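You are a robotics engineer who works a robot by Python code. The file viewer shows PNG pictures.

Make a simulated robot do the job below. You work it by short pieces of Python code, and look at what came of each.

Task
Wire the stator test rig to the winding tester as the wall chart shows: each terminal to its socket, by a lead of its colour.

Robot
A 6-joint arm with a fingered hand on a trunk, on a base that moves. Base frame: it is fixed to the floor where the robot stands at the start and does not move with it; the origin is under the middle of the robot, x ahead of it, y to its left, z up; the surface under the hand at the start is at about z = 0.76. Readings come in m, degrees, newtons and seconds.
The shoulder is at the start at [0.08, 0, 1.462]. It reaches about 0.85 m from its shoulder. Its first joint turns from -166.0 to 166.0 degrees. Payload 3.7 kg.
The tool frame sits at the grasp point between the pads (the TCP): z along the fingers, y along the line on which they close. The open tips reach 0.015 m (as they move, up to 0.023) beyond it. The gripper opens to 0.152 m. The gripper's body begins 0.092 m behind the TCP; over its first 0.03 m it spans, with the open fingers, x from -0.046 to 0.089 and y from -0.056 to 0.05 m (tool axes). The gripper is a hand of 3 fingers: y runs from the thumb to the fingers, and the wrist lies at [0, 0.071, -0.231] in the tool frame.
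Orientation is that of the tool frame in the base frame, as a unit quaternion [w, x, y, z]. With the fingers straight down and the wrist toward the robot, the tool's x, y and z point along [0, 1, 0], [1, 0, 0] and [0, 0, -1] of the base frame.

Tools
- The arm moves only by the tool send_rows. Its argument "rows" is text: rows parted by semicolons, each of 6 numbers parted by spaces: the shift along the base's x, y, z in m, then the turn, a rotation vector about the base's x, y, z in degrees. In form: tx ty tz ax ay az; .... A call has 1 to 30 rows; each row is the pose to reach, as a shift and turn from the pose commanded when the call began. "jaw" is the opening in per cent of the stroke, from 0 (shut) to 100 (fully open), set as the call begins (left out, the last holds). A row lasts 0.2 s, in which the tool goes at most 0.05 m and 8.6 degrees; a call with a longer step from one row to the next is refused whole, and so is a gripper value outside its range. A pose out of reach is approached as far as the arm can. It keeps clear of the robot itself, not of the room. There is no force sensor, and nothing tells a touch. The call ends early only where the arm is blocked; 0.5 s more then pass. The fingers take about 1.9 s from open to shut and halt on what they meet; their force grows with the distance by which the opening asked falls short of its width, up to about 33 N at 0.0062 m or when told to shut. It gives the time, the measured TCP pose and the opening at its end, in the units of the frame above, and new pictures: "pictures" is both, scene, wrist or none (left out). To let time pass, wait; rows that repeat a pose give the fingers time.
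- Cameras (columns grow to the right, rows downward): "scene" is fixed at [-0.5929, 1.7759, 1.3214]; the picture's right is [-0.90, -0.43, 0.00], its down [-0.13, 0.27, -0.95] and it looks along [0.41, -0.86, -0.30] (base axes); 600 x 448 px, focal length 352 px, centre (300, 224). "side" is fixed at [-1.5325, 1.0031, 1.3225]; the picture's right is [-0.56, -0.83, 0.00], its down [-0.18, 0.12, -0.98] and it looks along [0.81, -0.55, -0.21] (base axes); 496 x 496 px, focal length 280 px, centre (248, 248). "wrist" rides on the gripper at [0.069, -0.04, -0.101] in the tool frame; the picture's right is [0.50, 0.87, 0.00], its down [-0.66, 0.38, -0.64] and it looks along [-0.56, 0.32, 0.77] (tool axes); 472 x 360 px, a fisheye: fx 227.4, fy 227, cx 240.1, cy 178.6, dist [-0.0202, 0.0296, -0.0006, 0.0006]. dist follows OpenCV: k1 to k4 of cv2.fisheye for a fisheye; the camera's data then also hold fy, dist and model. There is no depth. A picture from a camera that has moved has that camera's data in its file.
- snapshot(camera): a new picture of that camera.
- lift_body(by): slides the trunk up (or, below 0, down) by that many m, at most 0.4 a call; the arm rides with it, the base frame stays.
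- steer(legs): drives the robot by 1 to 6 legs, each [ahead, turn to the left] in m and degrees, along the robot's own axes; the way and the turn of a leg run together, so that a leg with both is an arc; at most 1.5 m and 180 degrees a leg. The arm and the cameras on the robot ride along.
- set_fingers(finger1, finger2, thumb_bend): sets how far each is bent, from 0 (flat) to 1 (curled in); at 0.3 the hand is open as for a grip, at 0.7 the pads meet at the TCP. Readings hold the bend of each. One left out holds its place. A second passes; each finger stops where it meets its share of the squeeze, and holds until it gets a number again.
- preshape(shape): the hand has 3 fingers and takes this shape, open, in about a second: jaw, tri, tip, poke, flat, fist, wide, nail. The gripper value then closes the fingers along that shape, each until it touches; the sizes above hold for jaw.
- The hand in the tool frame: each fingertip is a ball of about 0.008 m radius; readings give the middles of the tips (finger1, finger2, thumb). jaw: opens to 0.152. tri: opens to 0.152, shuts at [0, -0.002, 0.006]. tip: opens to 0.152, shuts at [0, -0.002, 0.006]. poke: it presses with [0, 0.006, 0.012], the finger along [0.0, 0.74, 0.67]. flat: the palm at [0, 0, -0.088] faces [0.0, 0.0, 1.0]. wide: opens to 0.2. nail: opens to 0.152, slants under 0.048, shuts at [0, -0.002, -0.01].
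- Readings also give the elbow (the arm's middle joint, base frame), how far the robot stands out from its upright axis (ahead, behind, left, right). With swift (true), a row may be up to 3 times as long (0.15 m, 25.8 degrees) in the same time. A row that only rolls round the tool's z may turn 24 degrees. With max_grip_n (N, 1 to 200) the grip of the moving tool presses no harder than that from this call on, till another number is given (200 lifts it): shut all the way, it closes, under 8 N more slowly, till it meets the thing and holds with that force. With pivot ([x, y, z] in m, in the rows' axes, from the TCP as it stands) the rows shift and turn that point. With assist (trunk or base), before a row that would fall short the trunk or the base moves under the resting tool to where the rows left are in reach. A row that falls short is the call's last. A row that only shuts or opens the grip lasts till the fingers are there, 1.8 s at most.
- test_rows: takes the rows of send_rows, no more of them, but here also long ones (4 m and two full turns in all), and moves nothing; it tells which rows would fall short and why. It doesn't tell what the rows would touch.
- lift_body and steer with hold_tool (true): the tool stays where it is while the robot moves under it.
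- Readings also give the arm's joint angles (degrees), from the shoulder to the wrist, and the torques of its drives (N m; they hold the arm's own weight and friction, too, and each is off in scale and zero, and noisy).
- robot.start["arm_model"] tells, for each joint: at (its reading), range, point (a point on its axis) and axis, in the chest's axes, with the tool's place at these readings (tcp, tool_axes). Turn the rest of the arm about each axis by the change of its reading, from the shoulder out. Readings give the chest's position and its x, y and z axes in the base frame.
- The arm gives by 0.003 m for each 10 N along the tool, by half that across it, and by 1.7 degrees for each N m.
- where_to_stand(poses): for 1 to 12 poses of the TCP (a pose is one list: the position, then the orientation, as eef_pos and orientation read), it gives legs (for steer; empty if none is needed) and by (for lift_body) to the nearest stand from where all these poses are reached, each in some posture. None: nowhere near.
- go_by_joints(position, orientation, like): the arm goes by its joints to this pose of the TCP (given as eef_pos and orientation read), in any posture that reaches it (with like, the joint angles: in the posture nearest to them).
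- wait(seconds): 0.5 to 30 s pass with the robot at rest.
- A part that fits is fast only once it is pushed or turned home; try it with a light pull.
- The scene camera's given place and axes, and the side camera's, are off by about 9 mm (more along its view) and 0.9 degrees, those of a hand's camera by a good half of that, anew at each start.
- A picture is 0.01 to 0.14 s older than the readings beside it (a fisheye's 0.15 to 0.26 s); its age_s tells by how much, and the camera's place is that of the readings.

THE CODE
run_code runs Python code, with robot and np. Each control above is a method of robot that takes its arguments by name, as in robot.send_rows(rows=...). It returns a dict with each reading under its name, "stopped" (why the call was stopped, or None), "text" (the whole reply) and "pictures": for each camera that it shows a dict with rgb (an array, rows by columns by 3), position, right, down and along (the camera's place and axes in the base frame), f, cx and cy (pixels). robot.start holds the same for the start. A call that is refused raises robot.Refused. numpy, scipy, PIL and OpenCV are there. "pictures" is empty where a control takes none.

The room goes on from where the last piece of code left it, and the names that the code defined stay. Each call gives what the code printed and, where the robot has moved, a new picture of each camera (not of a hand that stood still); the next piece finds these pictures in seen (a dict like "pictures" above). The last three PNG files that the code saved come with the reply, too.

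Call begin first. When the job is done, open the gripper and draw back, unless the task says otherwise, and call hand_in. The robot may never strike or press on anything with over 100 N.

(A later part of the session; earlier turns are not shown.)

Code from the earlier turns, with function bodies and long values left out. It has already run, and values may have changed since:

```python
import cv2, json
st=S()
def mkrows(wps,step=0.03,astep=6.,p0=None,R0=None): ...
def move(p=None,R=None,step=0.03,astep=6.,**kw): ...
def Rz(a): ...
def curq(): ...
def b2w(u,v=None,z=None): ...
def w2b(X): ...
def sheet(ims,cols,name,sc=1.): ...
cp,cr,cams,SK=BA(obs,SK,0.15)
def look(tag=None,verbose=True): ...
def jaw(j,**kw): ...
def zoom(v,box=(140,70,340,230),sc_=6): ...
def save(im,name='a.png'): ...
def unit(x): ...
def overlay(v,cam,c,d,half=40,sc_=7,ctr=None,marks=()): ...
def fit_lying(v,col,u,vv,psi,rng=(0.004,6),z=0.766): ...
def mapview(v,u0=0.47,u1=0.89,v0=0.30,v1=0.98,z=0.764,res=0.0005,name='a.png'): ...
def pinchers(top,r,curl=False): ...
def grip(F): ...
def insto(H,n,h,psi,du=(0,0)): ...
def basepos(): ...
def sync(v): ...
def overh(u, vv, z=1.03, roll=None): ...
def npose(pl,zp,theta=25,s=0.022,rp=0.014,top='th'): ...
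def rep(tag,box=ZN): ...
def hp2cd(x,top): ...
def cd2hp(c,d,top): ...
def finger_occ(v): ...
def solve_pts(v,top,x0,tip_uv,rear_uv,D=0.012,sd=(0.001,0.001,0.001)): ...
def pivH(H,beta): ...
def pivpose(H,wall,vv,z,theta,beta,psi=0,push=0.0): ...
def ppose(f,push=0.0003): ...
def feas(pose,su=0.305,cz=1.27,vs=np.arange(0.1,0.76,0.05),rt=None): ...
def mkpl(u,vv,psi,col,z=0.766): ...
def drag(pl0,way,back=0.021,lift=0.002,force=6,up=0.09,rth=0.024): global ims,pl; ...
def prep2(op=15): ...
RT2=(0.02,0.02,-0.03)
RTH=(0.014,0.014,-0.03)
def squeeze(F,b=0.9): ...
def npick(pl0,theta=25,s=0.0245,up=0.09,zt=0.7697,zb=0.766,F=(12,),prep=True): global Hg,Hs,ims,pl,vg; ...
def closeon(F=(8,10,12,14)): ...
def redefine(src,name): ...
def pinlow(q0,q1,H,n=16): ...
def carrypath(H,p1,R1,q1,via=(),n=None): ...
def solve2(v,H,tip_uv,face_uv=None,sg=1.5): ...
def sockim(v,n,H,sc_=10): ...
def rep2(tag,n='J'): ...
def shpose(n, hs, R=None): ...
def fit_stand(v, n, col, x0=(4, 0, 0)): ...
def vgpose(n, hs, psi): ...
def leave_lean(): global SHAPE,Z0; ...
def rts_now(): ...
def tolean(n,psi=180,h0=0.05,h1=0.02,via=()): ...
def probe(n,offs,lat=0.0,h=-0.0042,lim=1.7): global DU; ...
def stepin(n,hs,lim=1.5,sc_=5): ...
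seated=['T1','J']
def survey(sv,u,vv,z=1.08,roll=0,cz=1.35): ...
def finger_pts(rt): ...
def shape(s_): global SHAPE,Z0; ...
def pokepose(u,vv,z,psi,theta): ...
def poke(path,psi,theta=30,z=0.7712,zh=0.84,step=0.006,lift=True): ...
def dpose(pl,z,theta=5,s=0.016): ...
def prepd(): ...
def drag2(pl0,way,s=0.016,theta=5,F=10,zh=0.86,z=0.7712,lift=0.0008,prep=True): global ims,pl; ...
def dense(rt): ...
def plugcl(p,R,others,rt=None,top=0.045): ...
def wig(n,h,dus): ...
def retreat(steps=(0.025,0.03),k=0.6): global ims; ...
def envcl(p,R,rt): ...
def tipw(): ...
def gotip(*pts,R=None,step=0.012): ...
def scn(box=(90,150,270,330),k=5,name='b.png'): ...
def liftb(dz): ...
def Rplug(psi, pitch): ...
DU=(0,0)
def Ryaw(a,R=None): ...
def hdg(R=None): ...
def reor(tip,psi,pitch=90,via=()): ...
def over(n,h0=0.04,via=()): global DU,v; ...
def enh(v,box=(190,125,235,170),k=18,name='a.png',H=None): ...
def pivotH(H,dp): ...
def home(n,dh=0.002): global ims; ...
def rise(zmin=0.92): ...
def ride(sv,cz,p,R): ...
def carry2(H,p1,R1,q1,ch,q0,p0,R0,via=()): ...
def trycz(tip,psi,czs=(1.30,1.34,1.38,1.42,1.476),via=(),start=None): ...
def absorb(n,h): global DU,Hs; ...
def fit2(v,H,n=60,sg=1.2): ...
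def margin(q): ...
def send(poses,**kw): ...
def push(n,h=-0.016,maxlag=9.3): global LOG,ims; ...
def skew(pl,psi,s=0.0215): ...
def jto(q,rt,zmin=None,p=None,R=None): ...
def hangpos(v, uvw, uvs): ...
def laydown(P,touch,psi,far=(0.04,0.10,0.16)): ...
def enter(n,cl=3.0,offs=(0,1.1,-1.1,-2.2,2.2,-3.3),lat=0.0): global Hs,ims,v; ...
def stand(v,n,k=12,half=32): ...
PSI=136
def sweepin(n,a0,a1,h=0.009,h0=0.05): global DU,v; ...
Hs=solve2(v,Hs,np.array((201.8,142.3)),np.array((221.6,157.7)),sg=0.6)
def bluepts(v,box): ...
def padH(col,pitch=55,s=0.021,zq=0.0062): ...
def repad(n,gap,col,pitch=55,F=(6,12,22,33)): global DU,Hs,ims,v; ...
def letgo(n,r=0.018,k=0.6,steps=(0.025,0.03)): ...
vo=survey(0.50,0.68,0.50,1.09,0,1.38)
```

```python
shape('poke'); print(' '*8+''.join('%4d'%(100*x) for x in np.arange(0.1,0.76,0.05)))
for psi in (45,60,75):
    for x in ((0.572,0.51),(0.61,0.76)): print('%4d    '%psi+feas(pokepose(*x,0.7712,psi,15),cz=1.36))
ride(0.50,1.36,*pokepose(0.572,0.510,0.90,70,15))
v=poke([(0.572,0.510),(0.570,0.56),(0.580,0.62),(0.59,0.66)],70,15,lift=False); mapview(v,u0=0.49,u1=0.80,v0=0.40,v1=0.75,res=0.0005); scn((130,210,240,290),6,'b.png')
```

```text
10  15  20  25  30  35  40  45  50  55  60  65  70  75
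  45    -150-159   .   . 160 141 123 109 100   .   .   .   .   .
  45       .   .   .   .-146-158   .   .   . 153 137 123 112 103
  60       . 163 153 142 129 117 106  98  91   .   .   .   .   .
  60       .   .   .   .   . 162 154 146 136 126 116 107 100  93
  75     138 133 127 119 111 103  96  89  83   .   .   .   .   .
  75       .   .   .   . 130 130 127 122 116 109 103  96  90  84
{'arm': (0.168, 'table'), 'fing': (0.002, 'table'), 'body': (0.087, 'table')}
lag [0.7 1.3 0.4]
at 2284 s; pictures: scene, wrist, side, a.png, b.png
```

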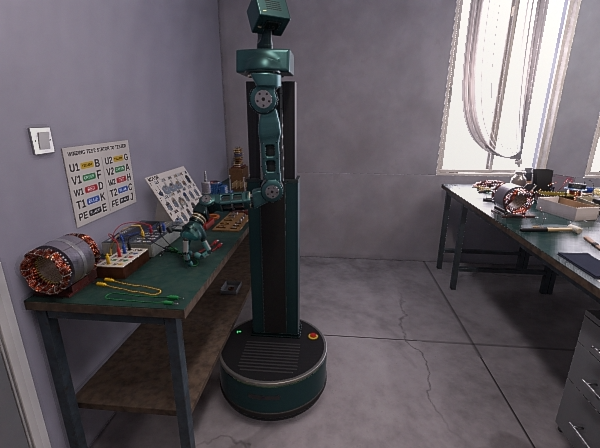

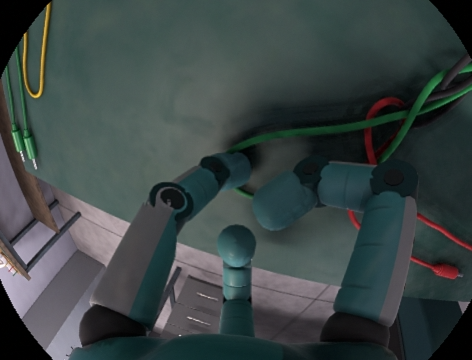

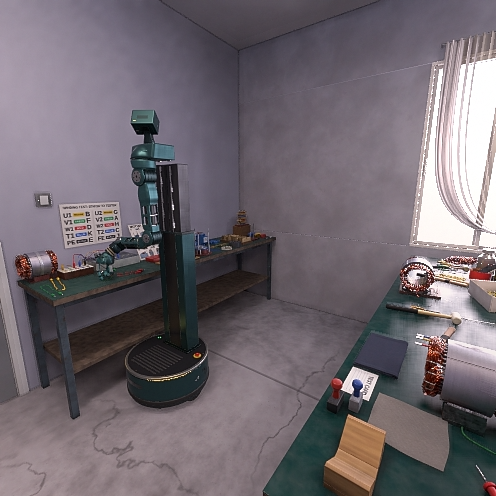

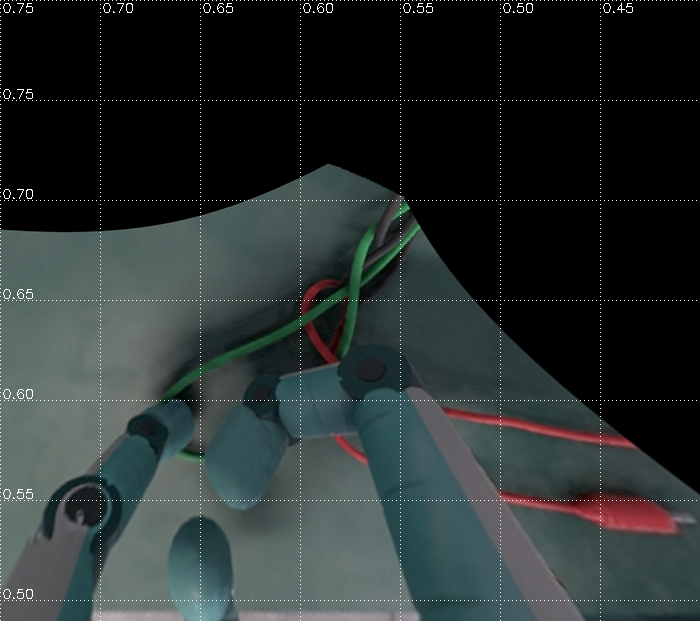

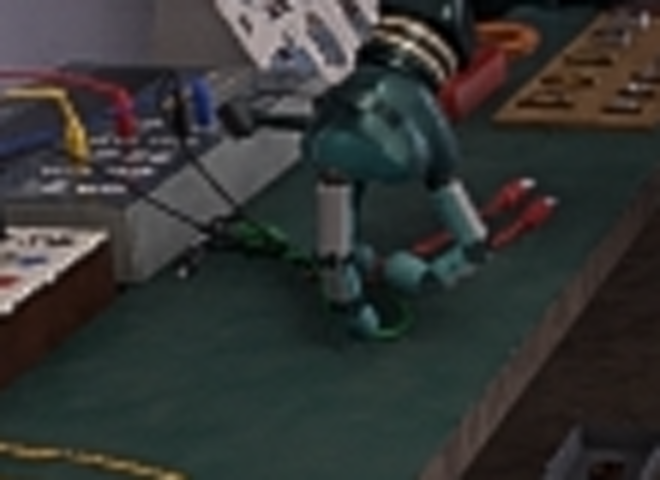

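```python
send(mkrows([(st.p+b2w(0,-0.008,0.003),st.R),(st.p+b2w(0,-0.008,0.08),st.R)],0.012)); rise(0.92); shape('jaw'); jaw(100); vo=overh(0.66,0.55,1.03); mapview(vo,u0=0.50,u1=0.80,v0=0.39,v1=0.70,res=0.0003)
```

```text
loc n=24 med px 0.04 true-cmd mm [0.4 0.6 0.3] deg [ 0.09  0.2  -0.07] true-read [-0.4 -0.8 -0. ]
at 2291 s; pictures: scene, wrist, side, a.png
```

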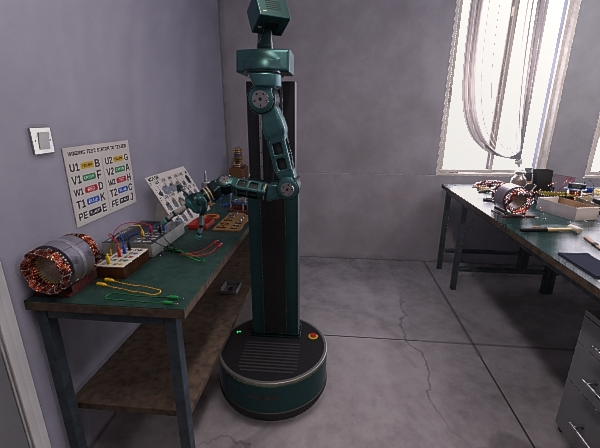

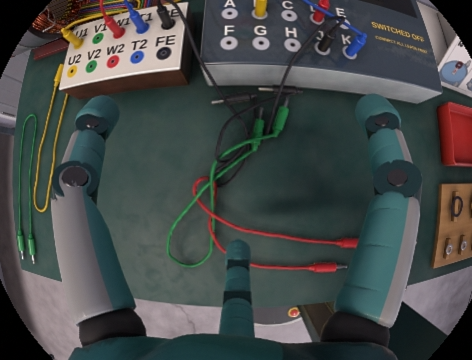

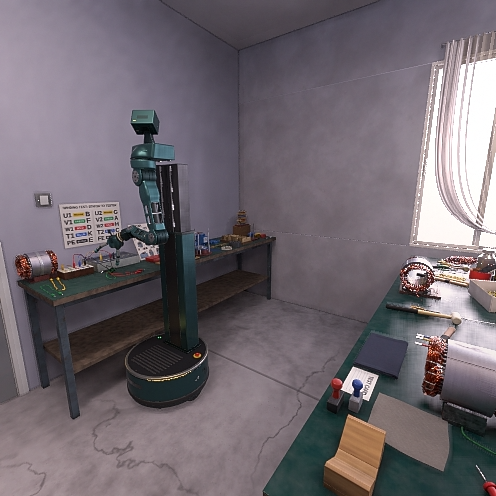

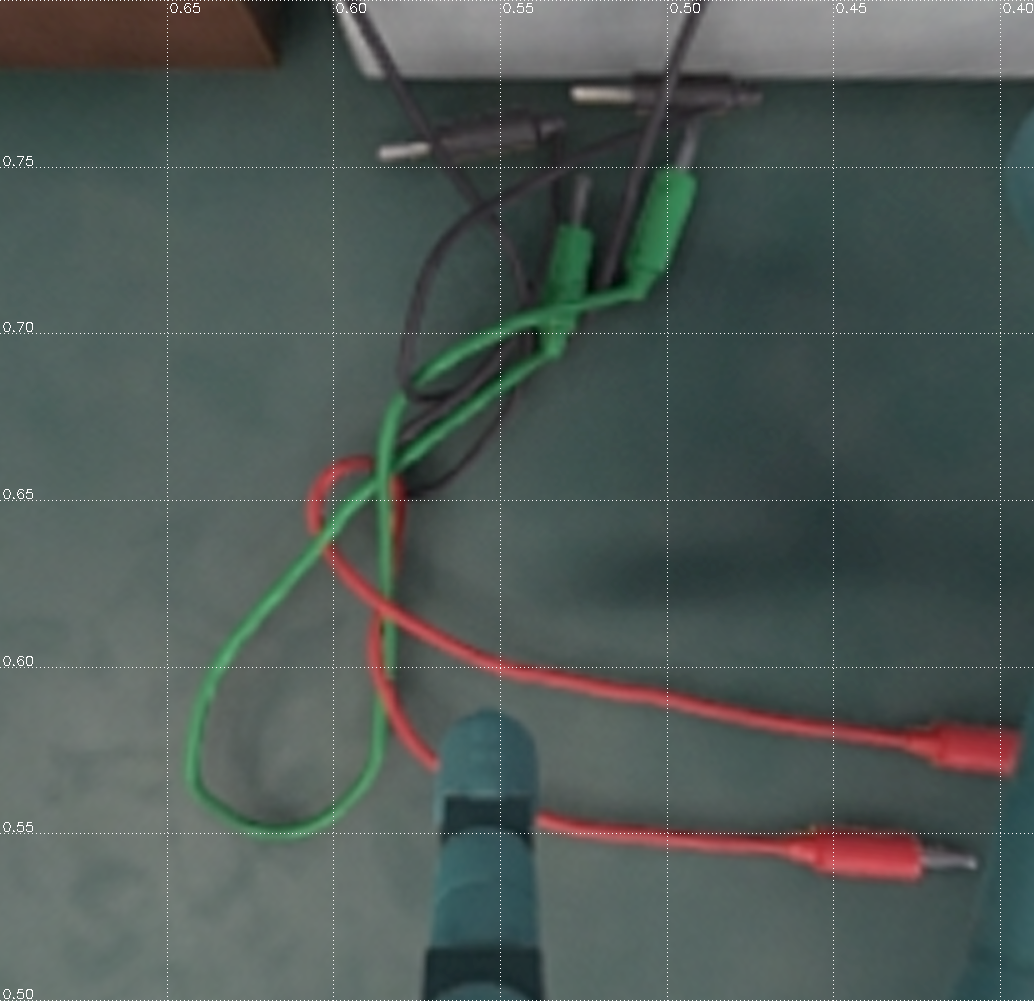

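```python
pl=fit_lying(vo,'red',0.542,0.424,-95,rng=(0.005,8)); print(pl['b'],pl['psi'],pl['score'])
print(' '*8+''.join('%4d'%(100*x) for x in np.arange(0.1,0.76,0.05)))
for cz in (1.34,1.38,1.42): print('%.2f    '%cz+feas(npose(pl,0.772,20,0.0215),cz=cz),feas(npose(pl,0.87,20,0.0215),cz=cz)[-24:])
prep2()
```

```text
[0.54457855 0.43144181 0.766     ] -93.51703849661777 28.90407371520996
          10  15  20  25  30  35  40  45  50  55  60  65  70  75
1.34       .   .   .   .   .   .   .   . -77 -82 -88 -94 -99-104    .   .-107-112-117-122
1.38       .   .   .   .   .   .   .   . -69 -75 -81 -86 -91 -95    . -94 -99-105-110-115
1.42       .   .   .   . -32   . -48 -55 -61 -67 -72 -77 -81 -84    . -86 -92 -97-103-108
at 2298 s; pictures: scene, wrist, side
```

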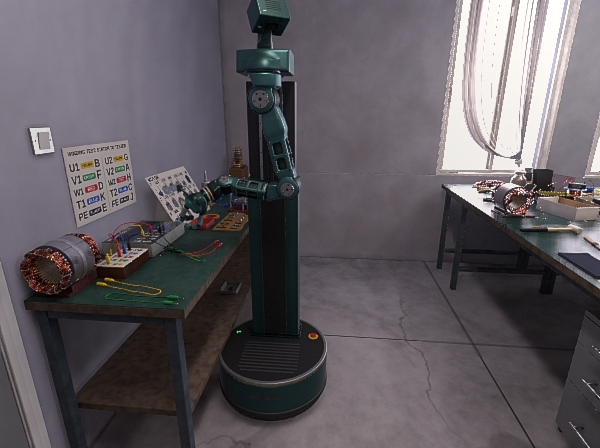

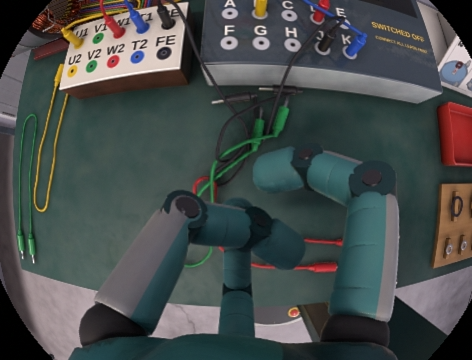

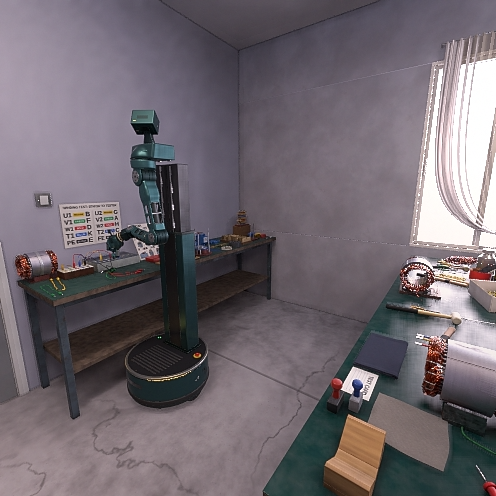

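```python
import inspect
mapview(vo,u0=0.48,u1=0.89,v0=0.30,v1=0.80,res=0.00045)
print(basepos(),curq().round())
```

```text
{'u': np.float64(0.312), 'v': np.float64(0.421), 'hd': 90.4, 'su': np.float64(0.317), 'sv': np.float64(0.5), 'z': np.float64(1.38)} [ 93. -22.   0. 120.  51. -49.  86.]
at 2298 s; pictures: a.png
```

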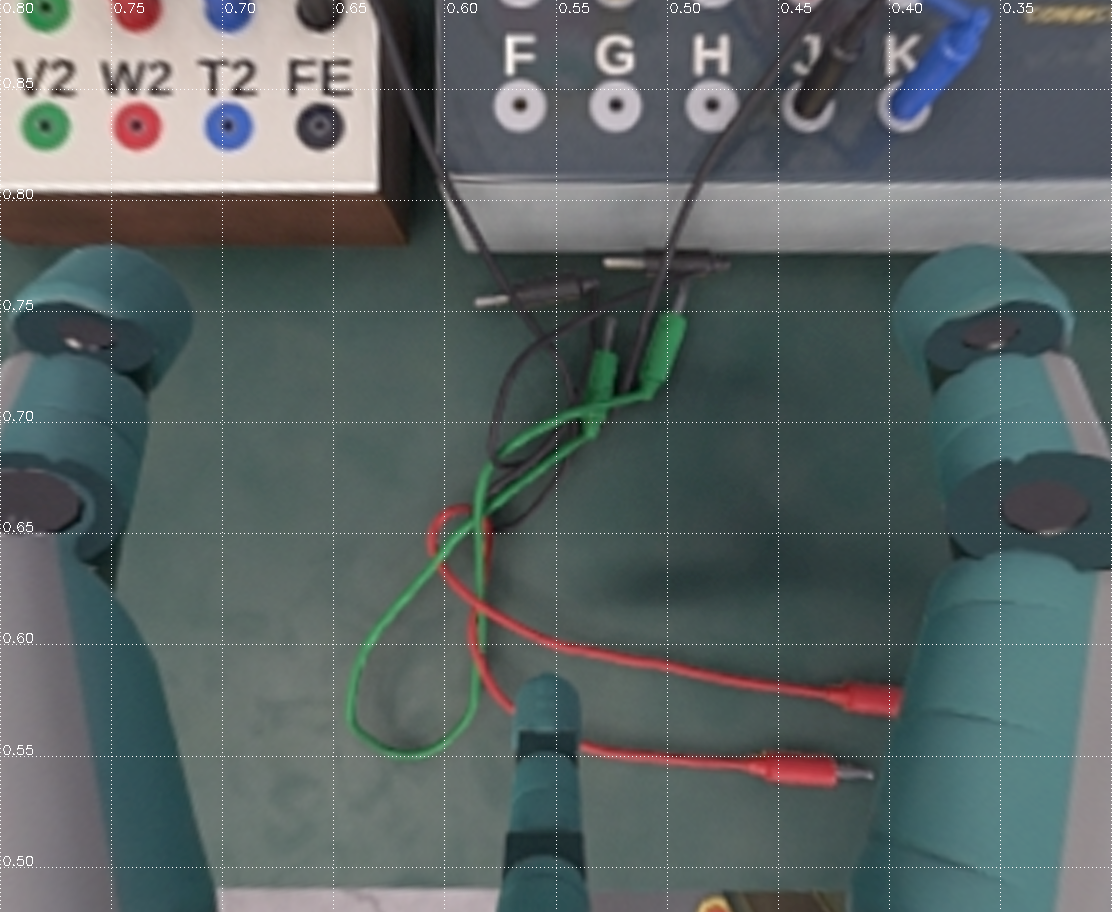

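```python
mapview(vo,u0=0.55,u1=0.79,v0=0.47,v1=0.66,res=0.00022)
```

```text
at 2298 s; pictures: a.png
```

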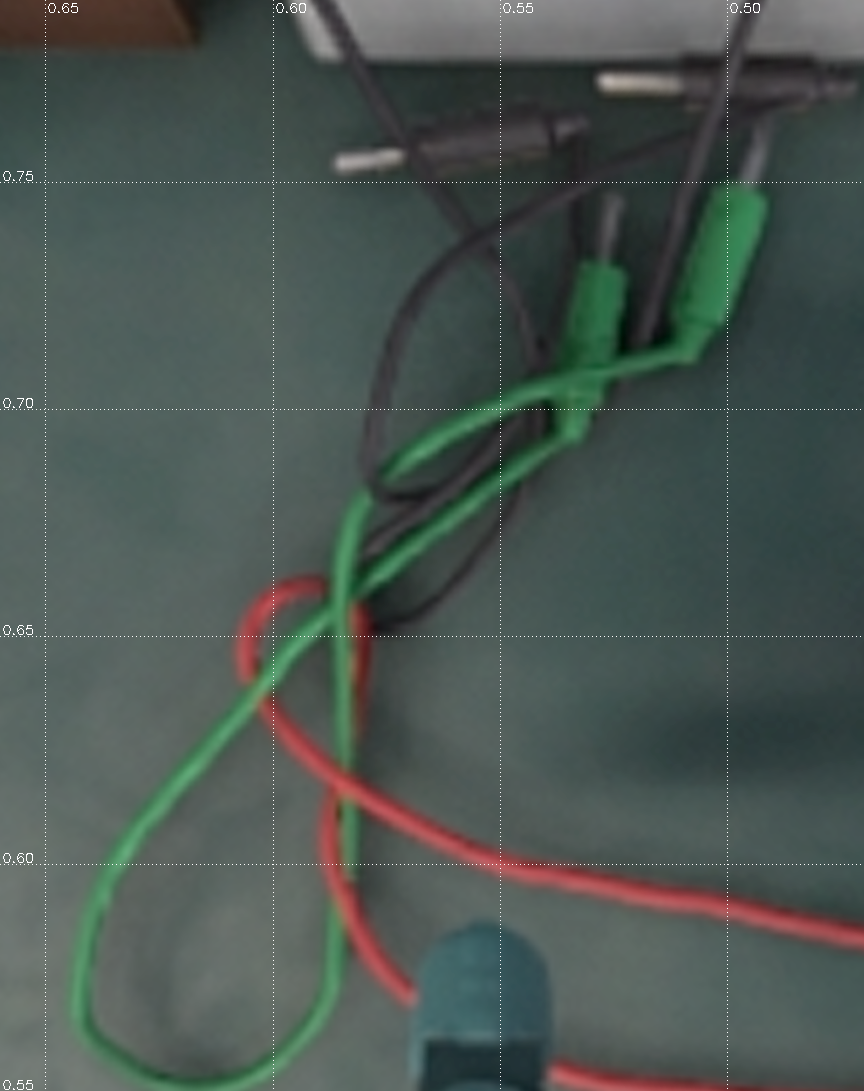

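```python
print(Hs['x'].round(1))
def clr(n,occ,psis=(150,165,180,195,210),H=None):
    H=H or Hs
    for ps_ in psis:
        p,R=insto(H,n,-0.020,ps_); o=plugcl(p,R,[k for k in occ if k!=n and np.linalg.norm(SK[k]-SK[n])<0.1]); print(n,ps_,{k:x for k,x in o.items() if x<12},envcl(p,R,RTH))
clr('V1',seated+['W2']); clr('W2',seated); clr('T2',seated+['W2']); clr('FE',seated+['W2','T2']); clr('C',seated+['G']); clr('A',seated+['G'])
```

```text
[-13.1   0.   30.5  55.    0. ]
V1 150 {'U1': np.float64(-11.2), 'W2': np.float64(1.1)} {'rig': 3, 'stator': -2}
V1 165 {'U1': np.float64(-6.7), 'W1': np.float64(10.3), 'W2': np.float64(2.6)} {'rig': 3, 'stator': 12}
V1 180 {'U1': np.float64(1.9), 'W1': np.float64(1.9), 'W2': np.float64(11.9)} {'rig': 3, 'stator': 23}
V1 195 {'T1': np.float64(11.7), 'U1': np.float64(10.4), 'W1': np.float64(-6.8), 'W2': np.float64(2.6)} {'rig': 3}
V1 210 {'T1': np.float64(7.8), 'W1': np.float64(-11.2), 'W2': np.float64(-11.4)} {'rig': 3}
W2 150 {} {'rig': 14}
W2 165 {} {'rig': 18}
W2 180 {} {'rig': 19}
W2 195 {} {'rig': 18}
W2 210 {} {'rig': 14}
T2 150 {'W2': np.float64(-11.3)} {'rig': 14}
T2 165 {'W2': np.float64(-6.7)} {'rig': 18}
T2 180 {'W2': np.float64(2.0)} {'rig': 19}
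T2 195 {'W2': np.float64(10.4)} {'rig': 18}
T2 210 {} {'rig': 14}
FE 150 {'W2': np.float64(7.8), 'T2': np.float64(-11.2)} {'rig': 14}
FE 165 {'W2': np.float64(11.9), 'T2': np.float64(-6.9)} {'rig': 18, 'tester': 28}
FE 180 {'T2': np.float64(1.8)} {'rig': 19, 'tester': 25}
FE 195 {'T2': np.float64(10.2)} {'rig': 18, 'tester': 23}
FE 210 {} {'rig': 14, 'tester': 17}
C 150 {'J': np.float64(1.1), 'B': np.float64(-11.2), 'G': np.float64(-11.4)} {'tester': 3}
C 165 {'J': np.float64(2.7), 'B': np.float64(-6.9), 'D': np.float64(10.1), 'G': np.float64(2.6)} {'tester': 3}
C 180 {'B': np.float64(1.8), 'D': np.float64(1.7), 'G': np.float64(11.9)} {'tester': 3}
C 195 {'J': np.float64(2.5), 'B': np.float64(10.2), 'D': np.float64(-7.0), 'G': np.float64(2.7)} {'tester': 3}
C 210 {'J': np.float64(-11.5), 'D': np.float64(-11.1), 'G': np.float64(1.1)} {'tester': 3}
A 150 {'G': np.float64(1.1)} {'rig': 23, 'tester': 3}
A 165 {'B': np.float64(10.1), 'G': np.float64(2.7)} {'tester': 3}
A 180 {'B': np.float64(1.7)} {'tester': 3}
A 195 {'B': np.float64(-7.0), 'G': np.float64(2.5)} {'tester': 3}
A 210 {'B': np.float64(-11.1), 'G': np.float64(-11.5)} {'tester': 3}
at 2298 s; pictures: none, as the robot has not moved
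```

```python
pl=fit_lying(vo,'red',0.542,0.424,-95,rng=(0.002,5)); print(pl['b'].round(4),pl['psi'],pl['score'])
if abs(pl['b'][1]-0.424)>0.003: pl=mkpl(0.542,0.424,-95,'red')
for th in (20,25,30):
    for cz in (1.30,1.34,1.38):
        print(th,cz,feas(npose(pl,0.772,th,0.0215),su=0.315,cz=cz),'|',feas(npose(pl,0.90,th,0.0215),su=0.315,cz=cz))
print(np.arange(0.1,0.76,0.05).round(2))
```

```text
[0.5444 0.4329 0.766 ] -94.20487004591311 28.921268463134766
20 1.3    .   .   .   .   .   .   .   .   . -90 -96-102-107   . |    .   .   .   .   .   .   .   .   .   .-122-127-131   .
20 1.34    .   .   .   .   .   .   .   . -76 -82 -88 -94-100   . |    .   .   .   .   .   .   .   .   .   .-113-118-123   .
20 1.38    .   .   .   .   .   .   .   . -69 -75 -81 -86 -91   . |    .   .   .   .   .   .   .   .   .-100-105-111-116   .
25 1.3    .   .   .   .   .   .   .   .   . -87 -92 -97-102-107 |    .   .   .   .   .   .   .   .   .   .-119-123-127-131
25 1.34    .   .   .   .   .   .   .   .   . -79 -84 -89 -94 -98 |    .   .   .   .   .   .   .   .   .   .-110-115-119-123
25 1.38    .   .   .   .   .   .   .   . -66 -71 -76 -81 -85 -88 |    .   .   .   .   .   .   .   .   .   .-102-107-111-116
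30 1.3    .   .   .   .   .   .   .   .   . -85 -89 -93 -97-100 |    .   .   .   .   .   .   .   .   .   .-117-120-123-127
30 1.34    .   .   .   .   .   .   .   .   . -76 -80 -84 -88 -91 |    .   .   .   .   .   .   .   .   .   .-107-111-115-119
30 1.38    .   .   .   .   .   .   .   .   . -68 -72 -76 -79 -81 |    .   .   .   .   .   .   .   .   .   . -99-103-107-111
[0.1  0.15 0.2  0.25 0.3  0.35 0.4  0.45 0.5  0.55 0.6  0.65 0.7  0.75]
at 2298 s; pictures: none, as the robot has not moved
```

```python
pl=mkpl(0.542,0.424,-95,'red')
ride(0.62,1.38,*npose(pl,0.90,25,0.0215)); v=look(); sync(v)
pl2=fit_lying(v,'red',0.542,0.424,-95,rng=(0.005,6)); print(pl2['b'].round(4),pl2['psi'],pl2['score'])
save(overlay(v,v['cam'],pl2['c'],pl2['d'],45,8),'a.png'); save(zoom(v,(0,0,472,360),2),'b.png')
```

```text
base {'u': 0.317, 'v': 0.538, 'hd': 90.2, 'su': 0.315, 'sv': 0.619, 'z': 1.379}
loc n=3 med px 0.02 true-cmd mm [ 1.8  1.  -0.3] deg [-0.18 -0.29 -0.03] true-read [-0.1  0.6 -0.8]
[0.5439 0.4267 0.766 ] -93.87471940116956 44.144771575927734
at 2316 s; pictures: scene, wrist, side, a.png, b.png
```

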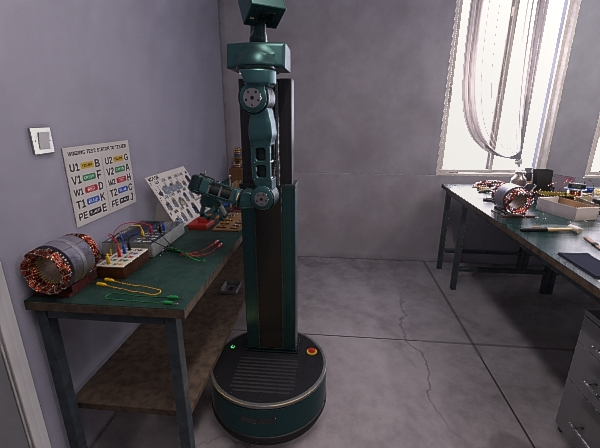

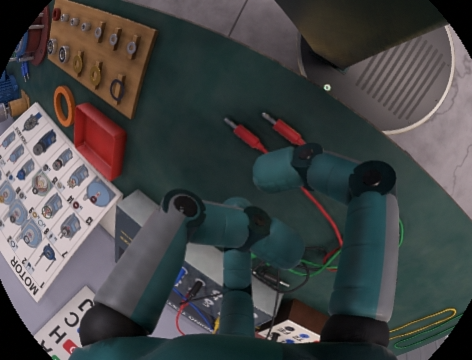

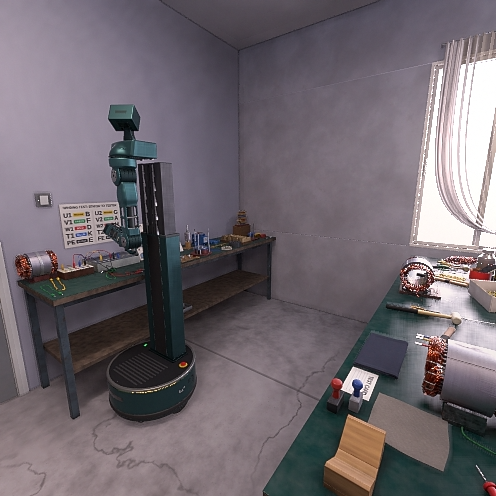

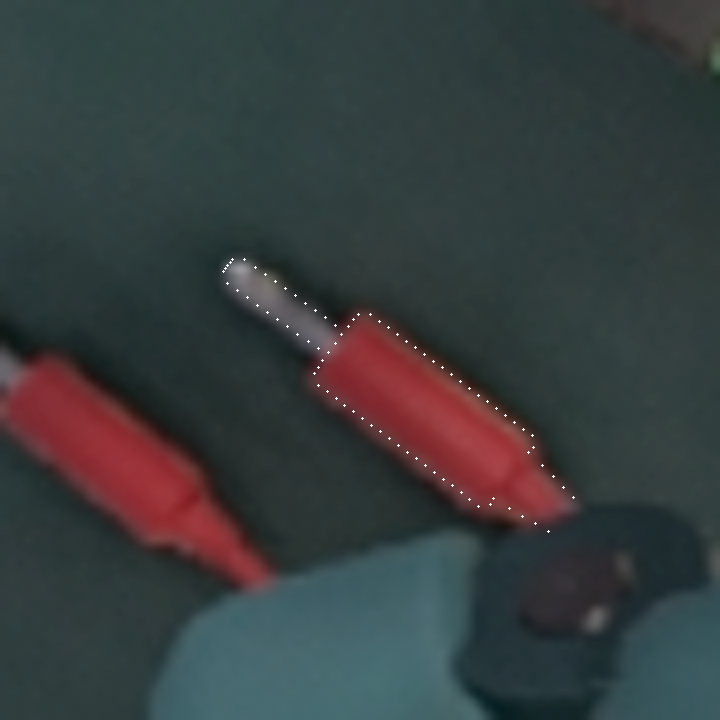

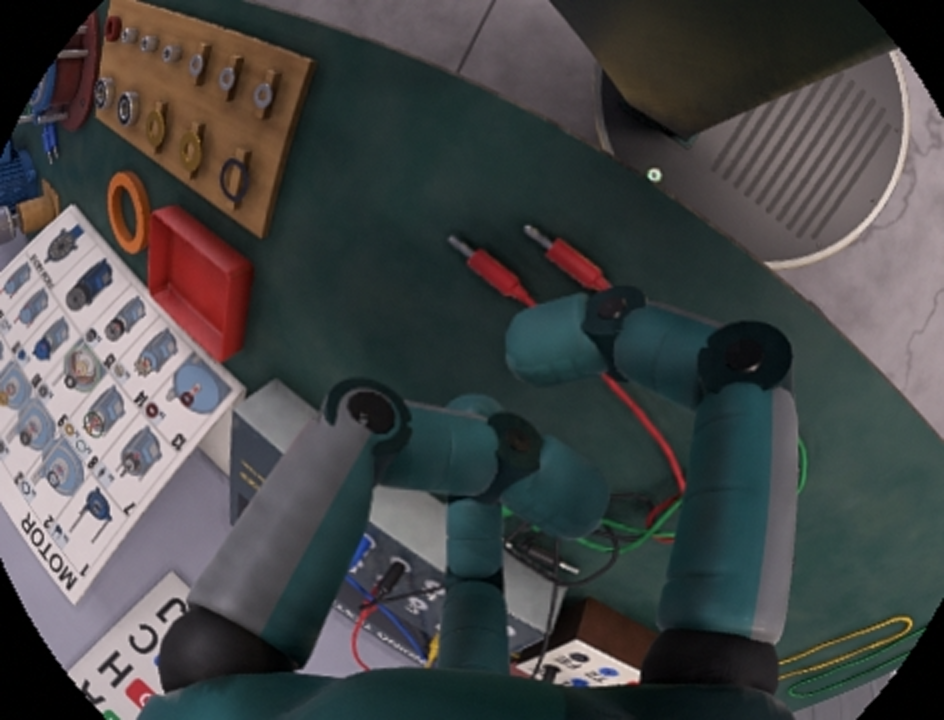

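```python
pl=pl2
pa=fit_lying(v,'red',0.574,0.397,-95,rng=(0.005,6)); print(pa['b'].round(4),pa['psi'],pa['score'])
def lanecl(pose,segs,rt=RT2):
    p,R=pose; S_=dense(rt); P=w2b(S_[:,:3]@R.T+p); o=[]
    for a,b,r in segs:
        a=np.array(a);b=np.array(b); t=np.clip((P-a)@(b-a)/((b-a)@(b-a)),0,1); d=np.linalg.norm(P-(a+np.outer(t,b-a)),axis=1)-r-S_[:,3]; o.append(round(d.min()*1000,1))
    return o
cb=pa['b']; db=w2b(pa['d'])
segs=[(cb,cb-db*0.024,0.006),(cb-db*0.024,cb-db*0.035,0.003),(cb-db*0.035-[0,0,0.002],[0.59,0.50,0.7616],0.0016)]
for th in (20,25,30,35): print(th,lanecl(npose(pl,0.7694,th,0.0215),segs))
```

```text
[0.5739 0.391  0.766 ] -95.96571339742849 48.6934814453125
20 [np.float64(23.0), np.float64(16.5), np.float64(-1.0)]
25 [np.float64(22.9), np.float64(16.4), np.float64(-2.3)]
30 [np.float64(22.7), np.float64(16.3), np.float64(-3.7)]
35 [np.float64(22.6), np.float64(16.2), np.float64(-5.0)]
at 2316 s; pictures: none, as the robot has not moved
```

```python
npick(pl,theta=20,s=0.0215,up=0.10)
```

```text
{'margin': np.float64(23.0), 'jump': np.float64(3.8), 'q': array([ 99.,  -7.,   0.,  87., -61., -81., -84.]), 'cl': {'arm': (0.145, 'table'), 'fing': (0.002, 'table'), 'body': (0.072, 'table')}}
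plug [0.5437 0.4274 0.766 ] -96.1 35 nf 0
offset [ 0.5 -0.6  0.2] plug [0.5447 0.427  0.766 ] -95.4 36
lag 0.4 torque -0.5
 close 8 [(12.0, -9.4), (15.3, -7.7)]
on table [-3.7  0.6 22.  70.5 -3.4] 32
[(11.6, -1.3), (12.3, -1.2), (-30.2, -40.8)]
held [-12.6   0.   28.9  60.5  -2.7] 26 [(11.6, -1.3), (12.3, -1.2)]
at 2335 s; pictures: scene, wrist, side, b.png, a.png
```

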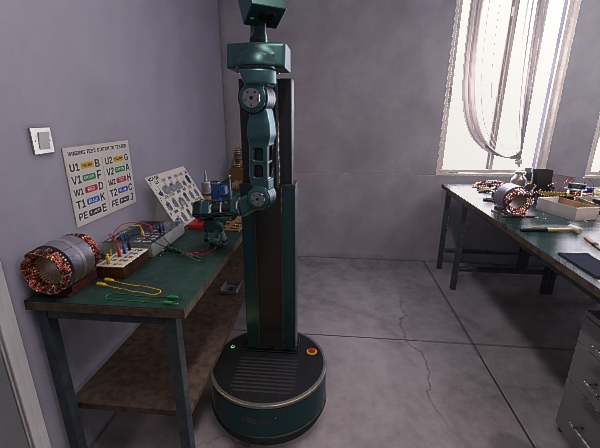

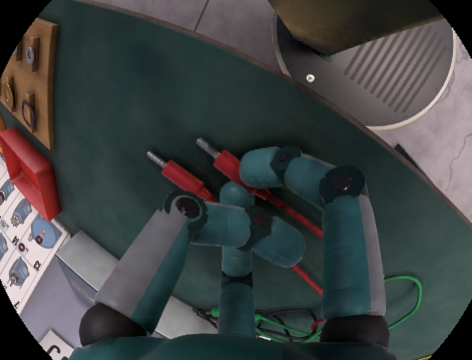

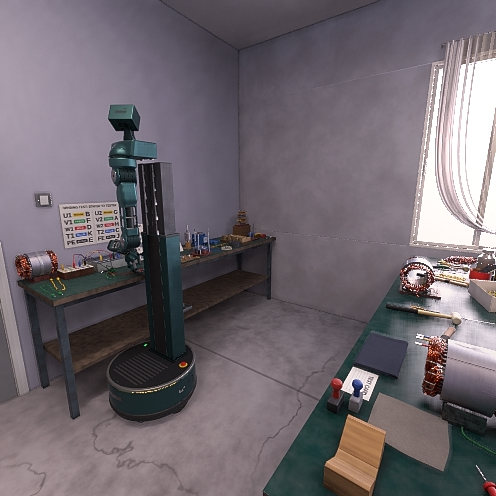

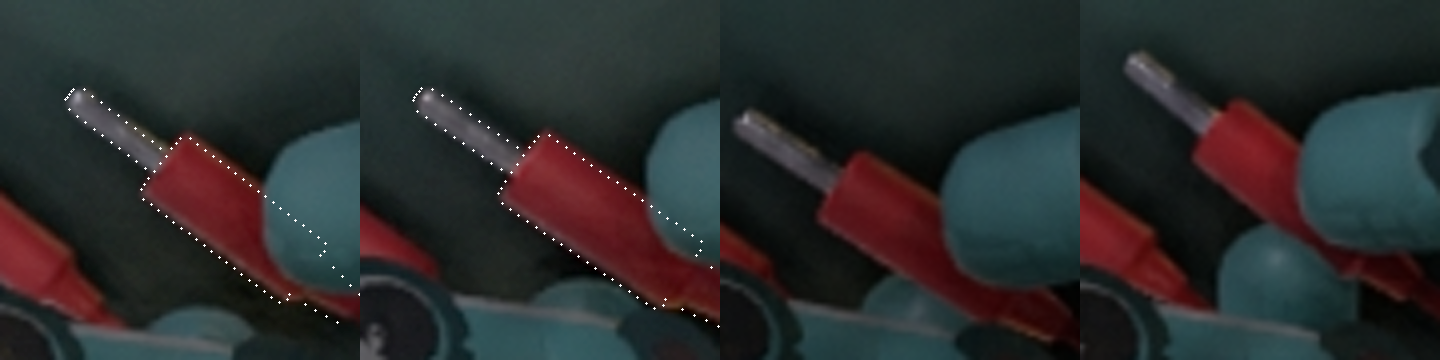

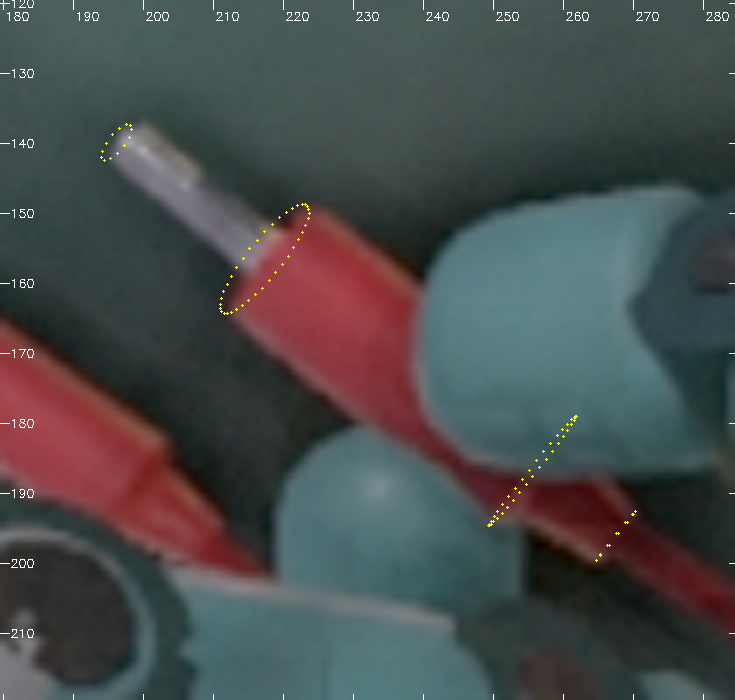

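```python
move(st.p+[0,0,0.04],step=0.01); print(tipw().round(3),hdg())
gotip((0.56,0.42,0.86),step=0.01); liftb(0.098); gotip((0.62,0.42,0.98),step=0.01)
v=look(); scn((80,170,260,320),6)
save(zoom(v,(0,0,472,360),2),'a.png')
```

```text
[0.545 0.404 0.801] (np.float64(-92.63480426570037), np.float64(9.522060708221384))
[0.56 0.42 0.86] [  95.   -6.    0.  110.  -61.  -97. -101.] [(11.6, -1.3), (12.3, -1.2)]
chest 1.476 [0.559 0.419 0.958] [(11.6, -1.3), (12.3, -1.2)]
[0.62 0.42 0.98] [  95.    5.    0.  103.  -61. -100. -105.] [(11.6, -1.3), (12.3, -1.2)]
loc n=1  true-cmd mm [ 2.4  1.2 -0.6] deg [-0.11  0.03 -0.  ] true-read [0. 0. 0.]
at 2342 s; pictures: scene, wrist, side, b.png, a.png
```

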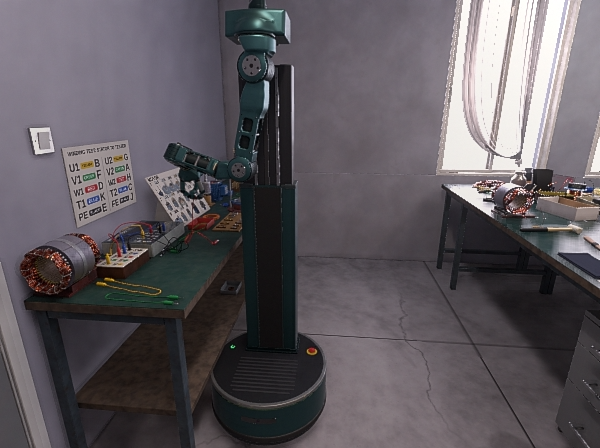

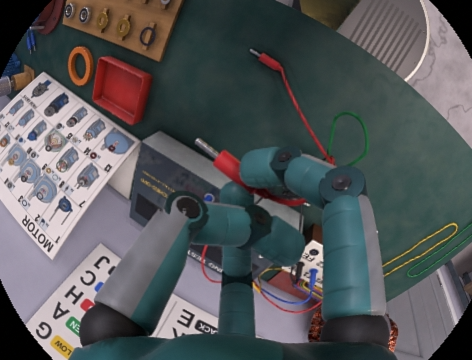

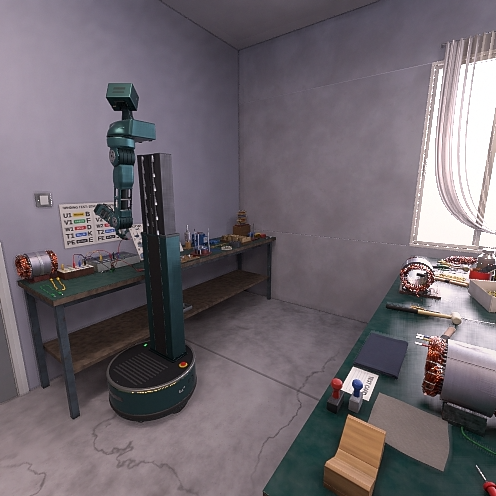

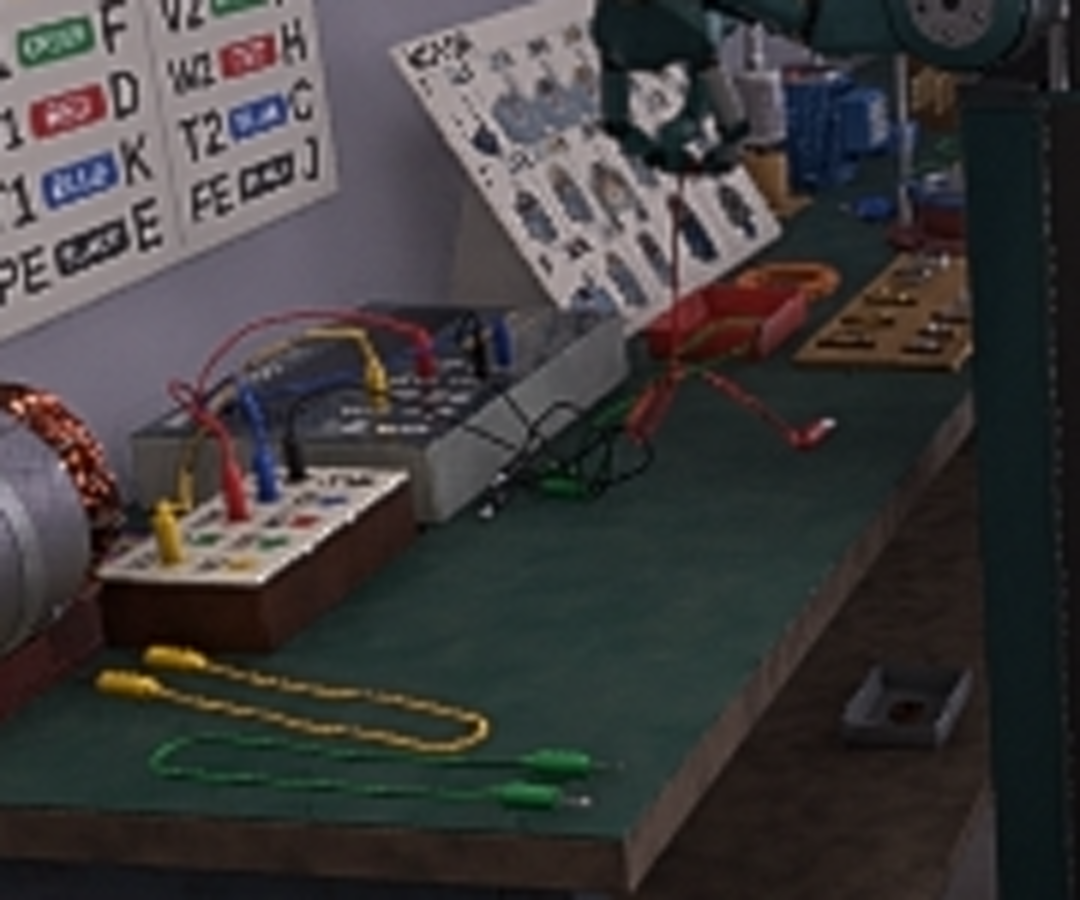

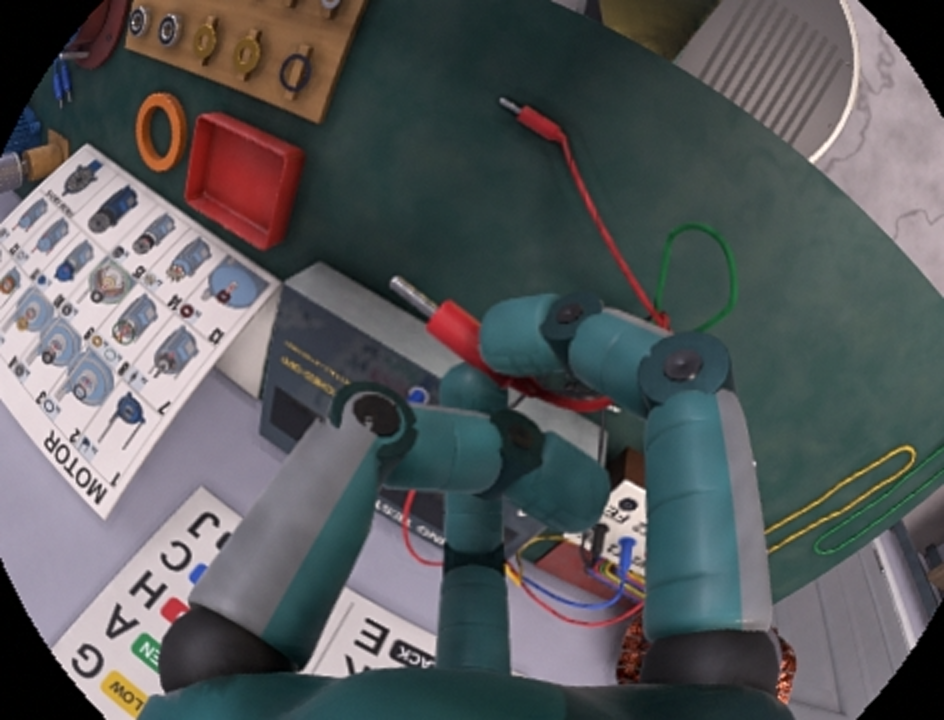

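```python
gotip((0.66,0.42,1.08),step=0.008)
v=look(); scn((100,140,250,290),7)
save(zoom(v,(150,20,450,320),3),'a.png')
```

```text
[0.66 0.42 1.08] [  94.   17.    0.  110.  -66. -109. -122.] [(11.6, -1.3), (12.3, -1.2)]
loc n=2 med px 0.06 true-cmd mm [0.7 0.3 1. ] deg [-0.07 -0.06 -0.  ] true-read [1.1 0.4 0.9]
at 2346 s; pictures: scene, wrist, side, b.png, a.png
```

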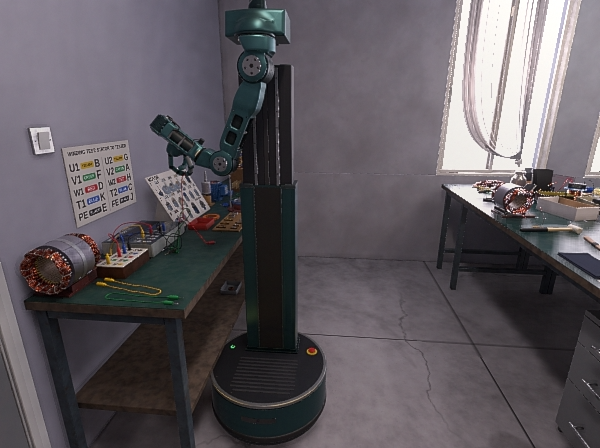

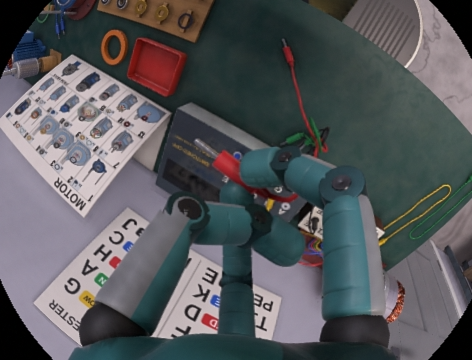

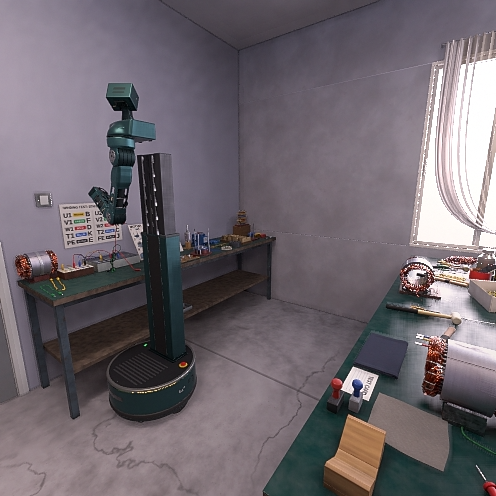

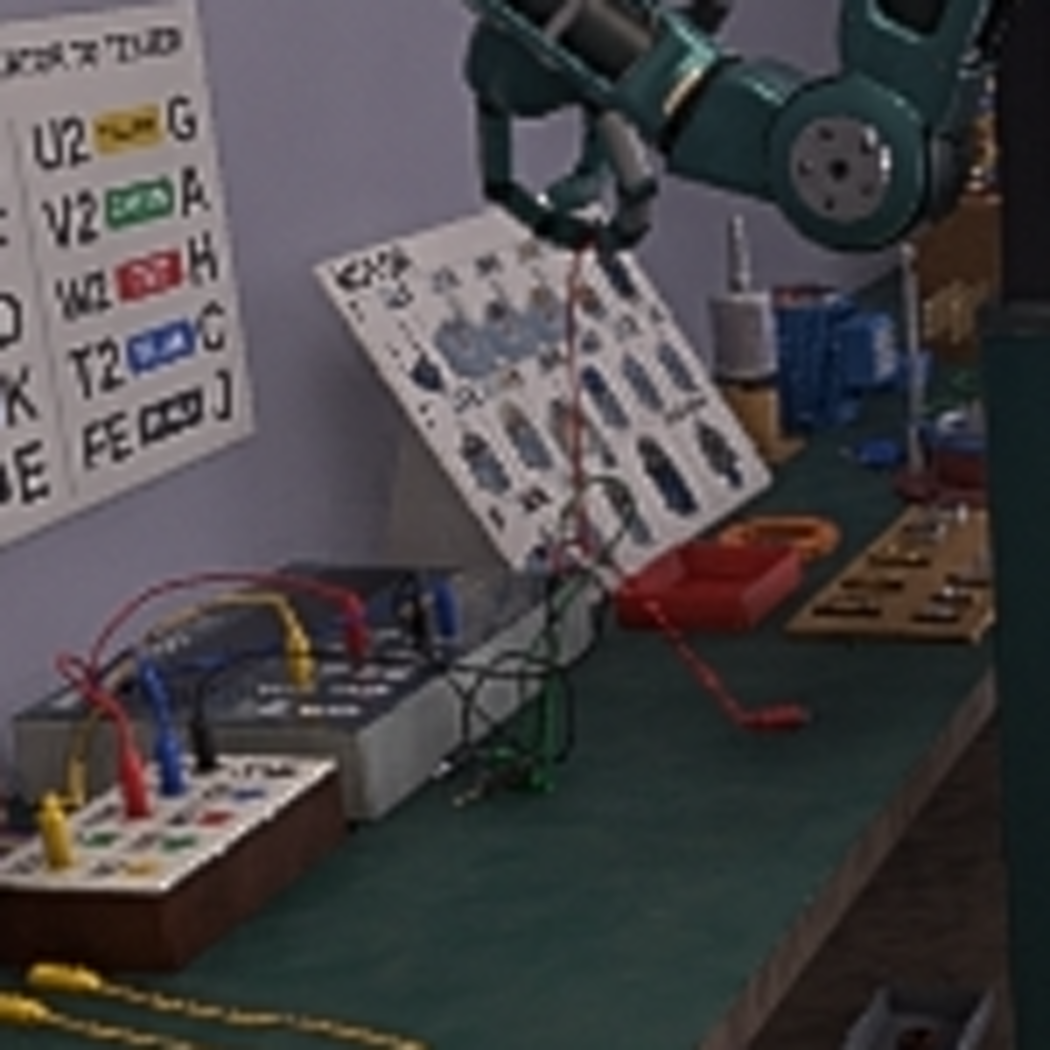

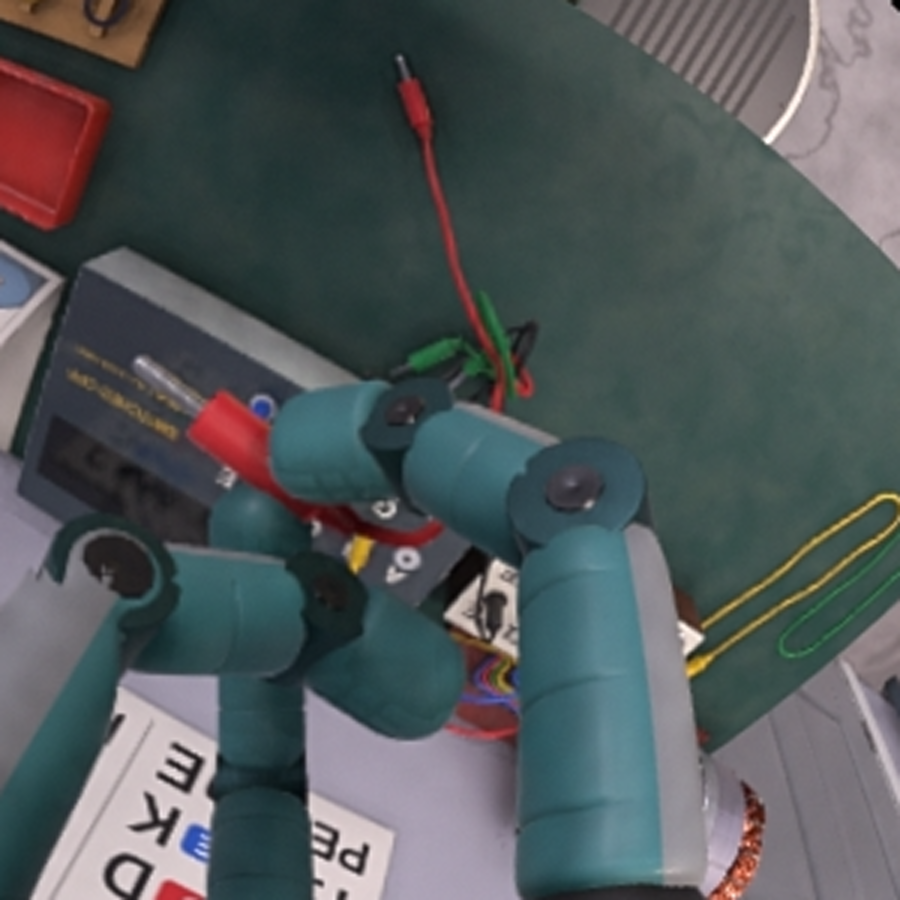

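```python
def steplook(tip,box=(100,130,250,290),wbox=(150,20,450,320)):
    global v
    gotip(tip,step=0.006); st.r=robot.wait(seconds=0.5)
    v=look(); scn(box,7); save(zoom(v,wbox,3),'a.png')
steplook((0.68,0.44,1.14))
```

```text
Traceback (most recent call last):
  File "code295", line 5, in <module>
    steplook((0.68,0.44,1.14))
    ~~~~~~~~^^^^^^^^^^^^^^^^^^
  File "code295", line 3, in steplook
    gotip(tip,step=0.006); st.r=robot.wait(seconds=0.5)
    ~~~~~^^^^^^^^^^^^^^^^
  File "code185", line 5, in gotip
    ps=mkrows([(b2w(np.array(x,float))-R@Hs['tip'],R) for x in pts],step); tr=track(ps,rt=RTH); assert tr and tr['margin']>2 and tr['jump']<20 and min(x[0] for x in tr['cl'].values())>0.001,tr
                                                                                                       ^^^^^^^^^^^^^^^^^^^^^^^^^^^^^^^^^^^^^^^^^^^^^^^^^^^^^^^^^^^^^^^^^^^^^^^^^^^^^^^^^^^^^^
AssertionError: {'margin': np.float64(0.1), 'jump': np.float64(0.7), 'q': array([  91.,   25.,    0.,  111.,  -71., -115., -131.]), 'cl': {'arm': (0.252, 'wall'), 'fing': (0.249, 'mchart'), 'body': (0.264, 'wall')}}
at 2346 s; pictures: none, as the robot has not moved
```

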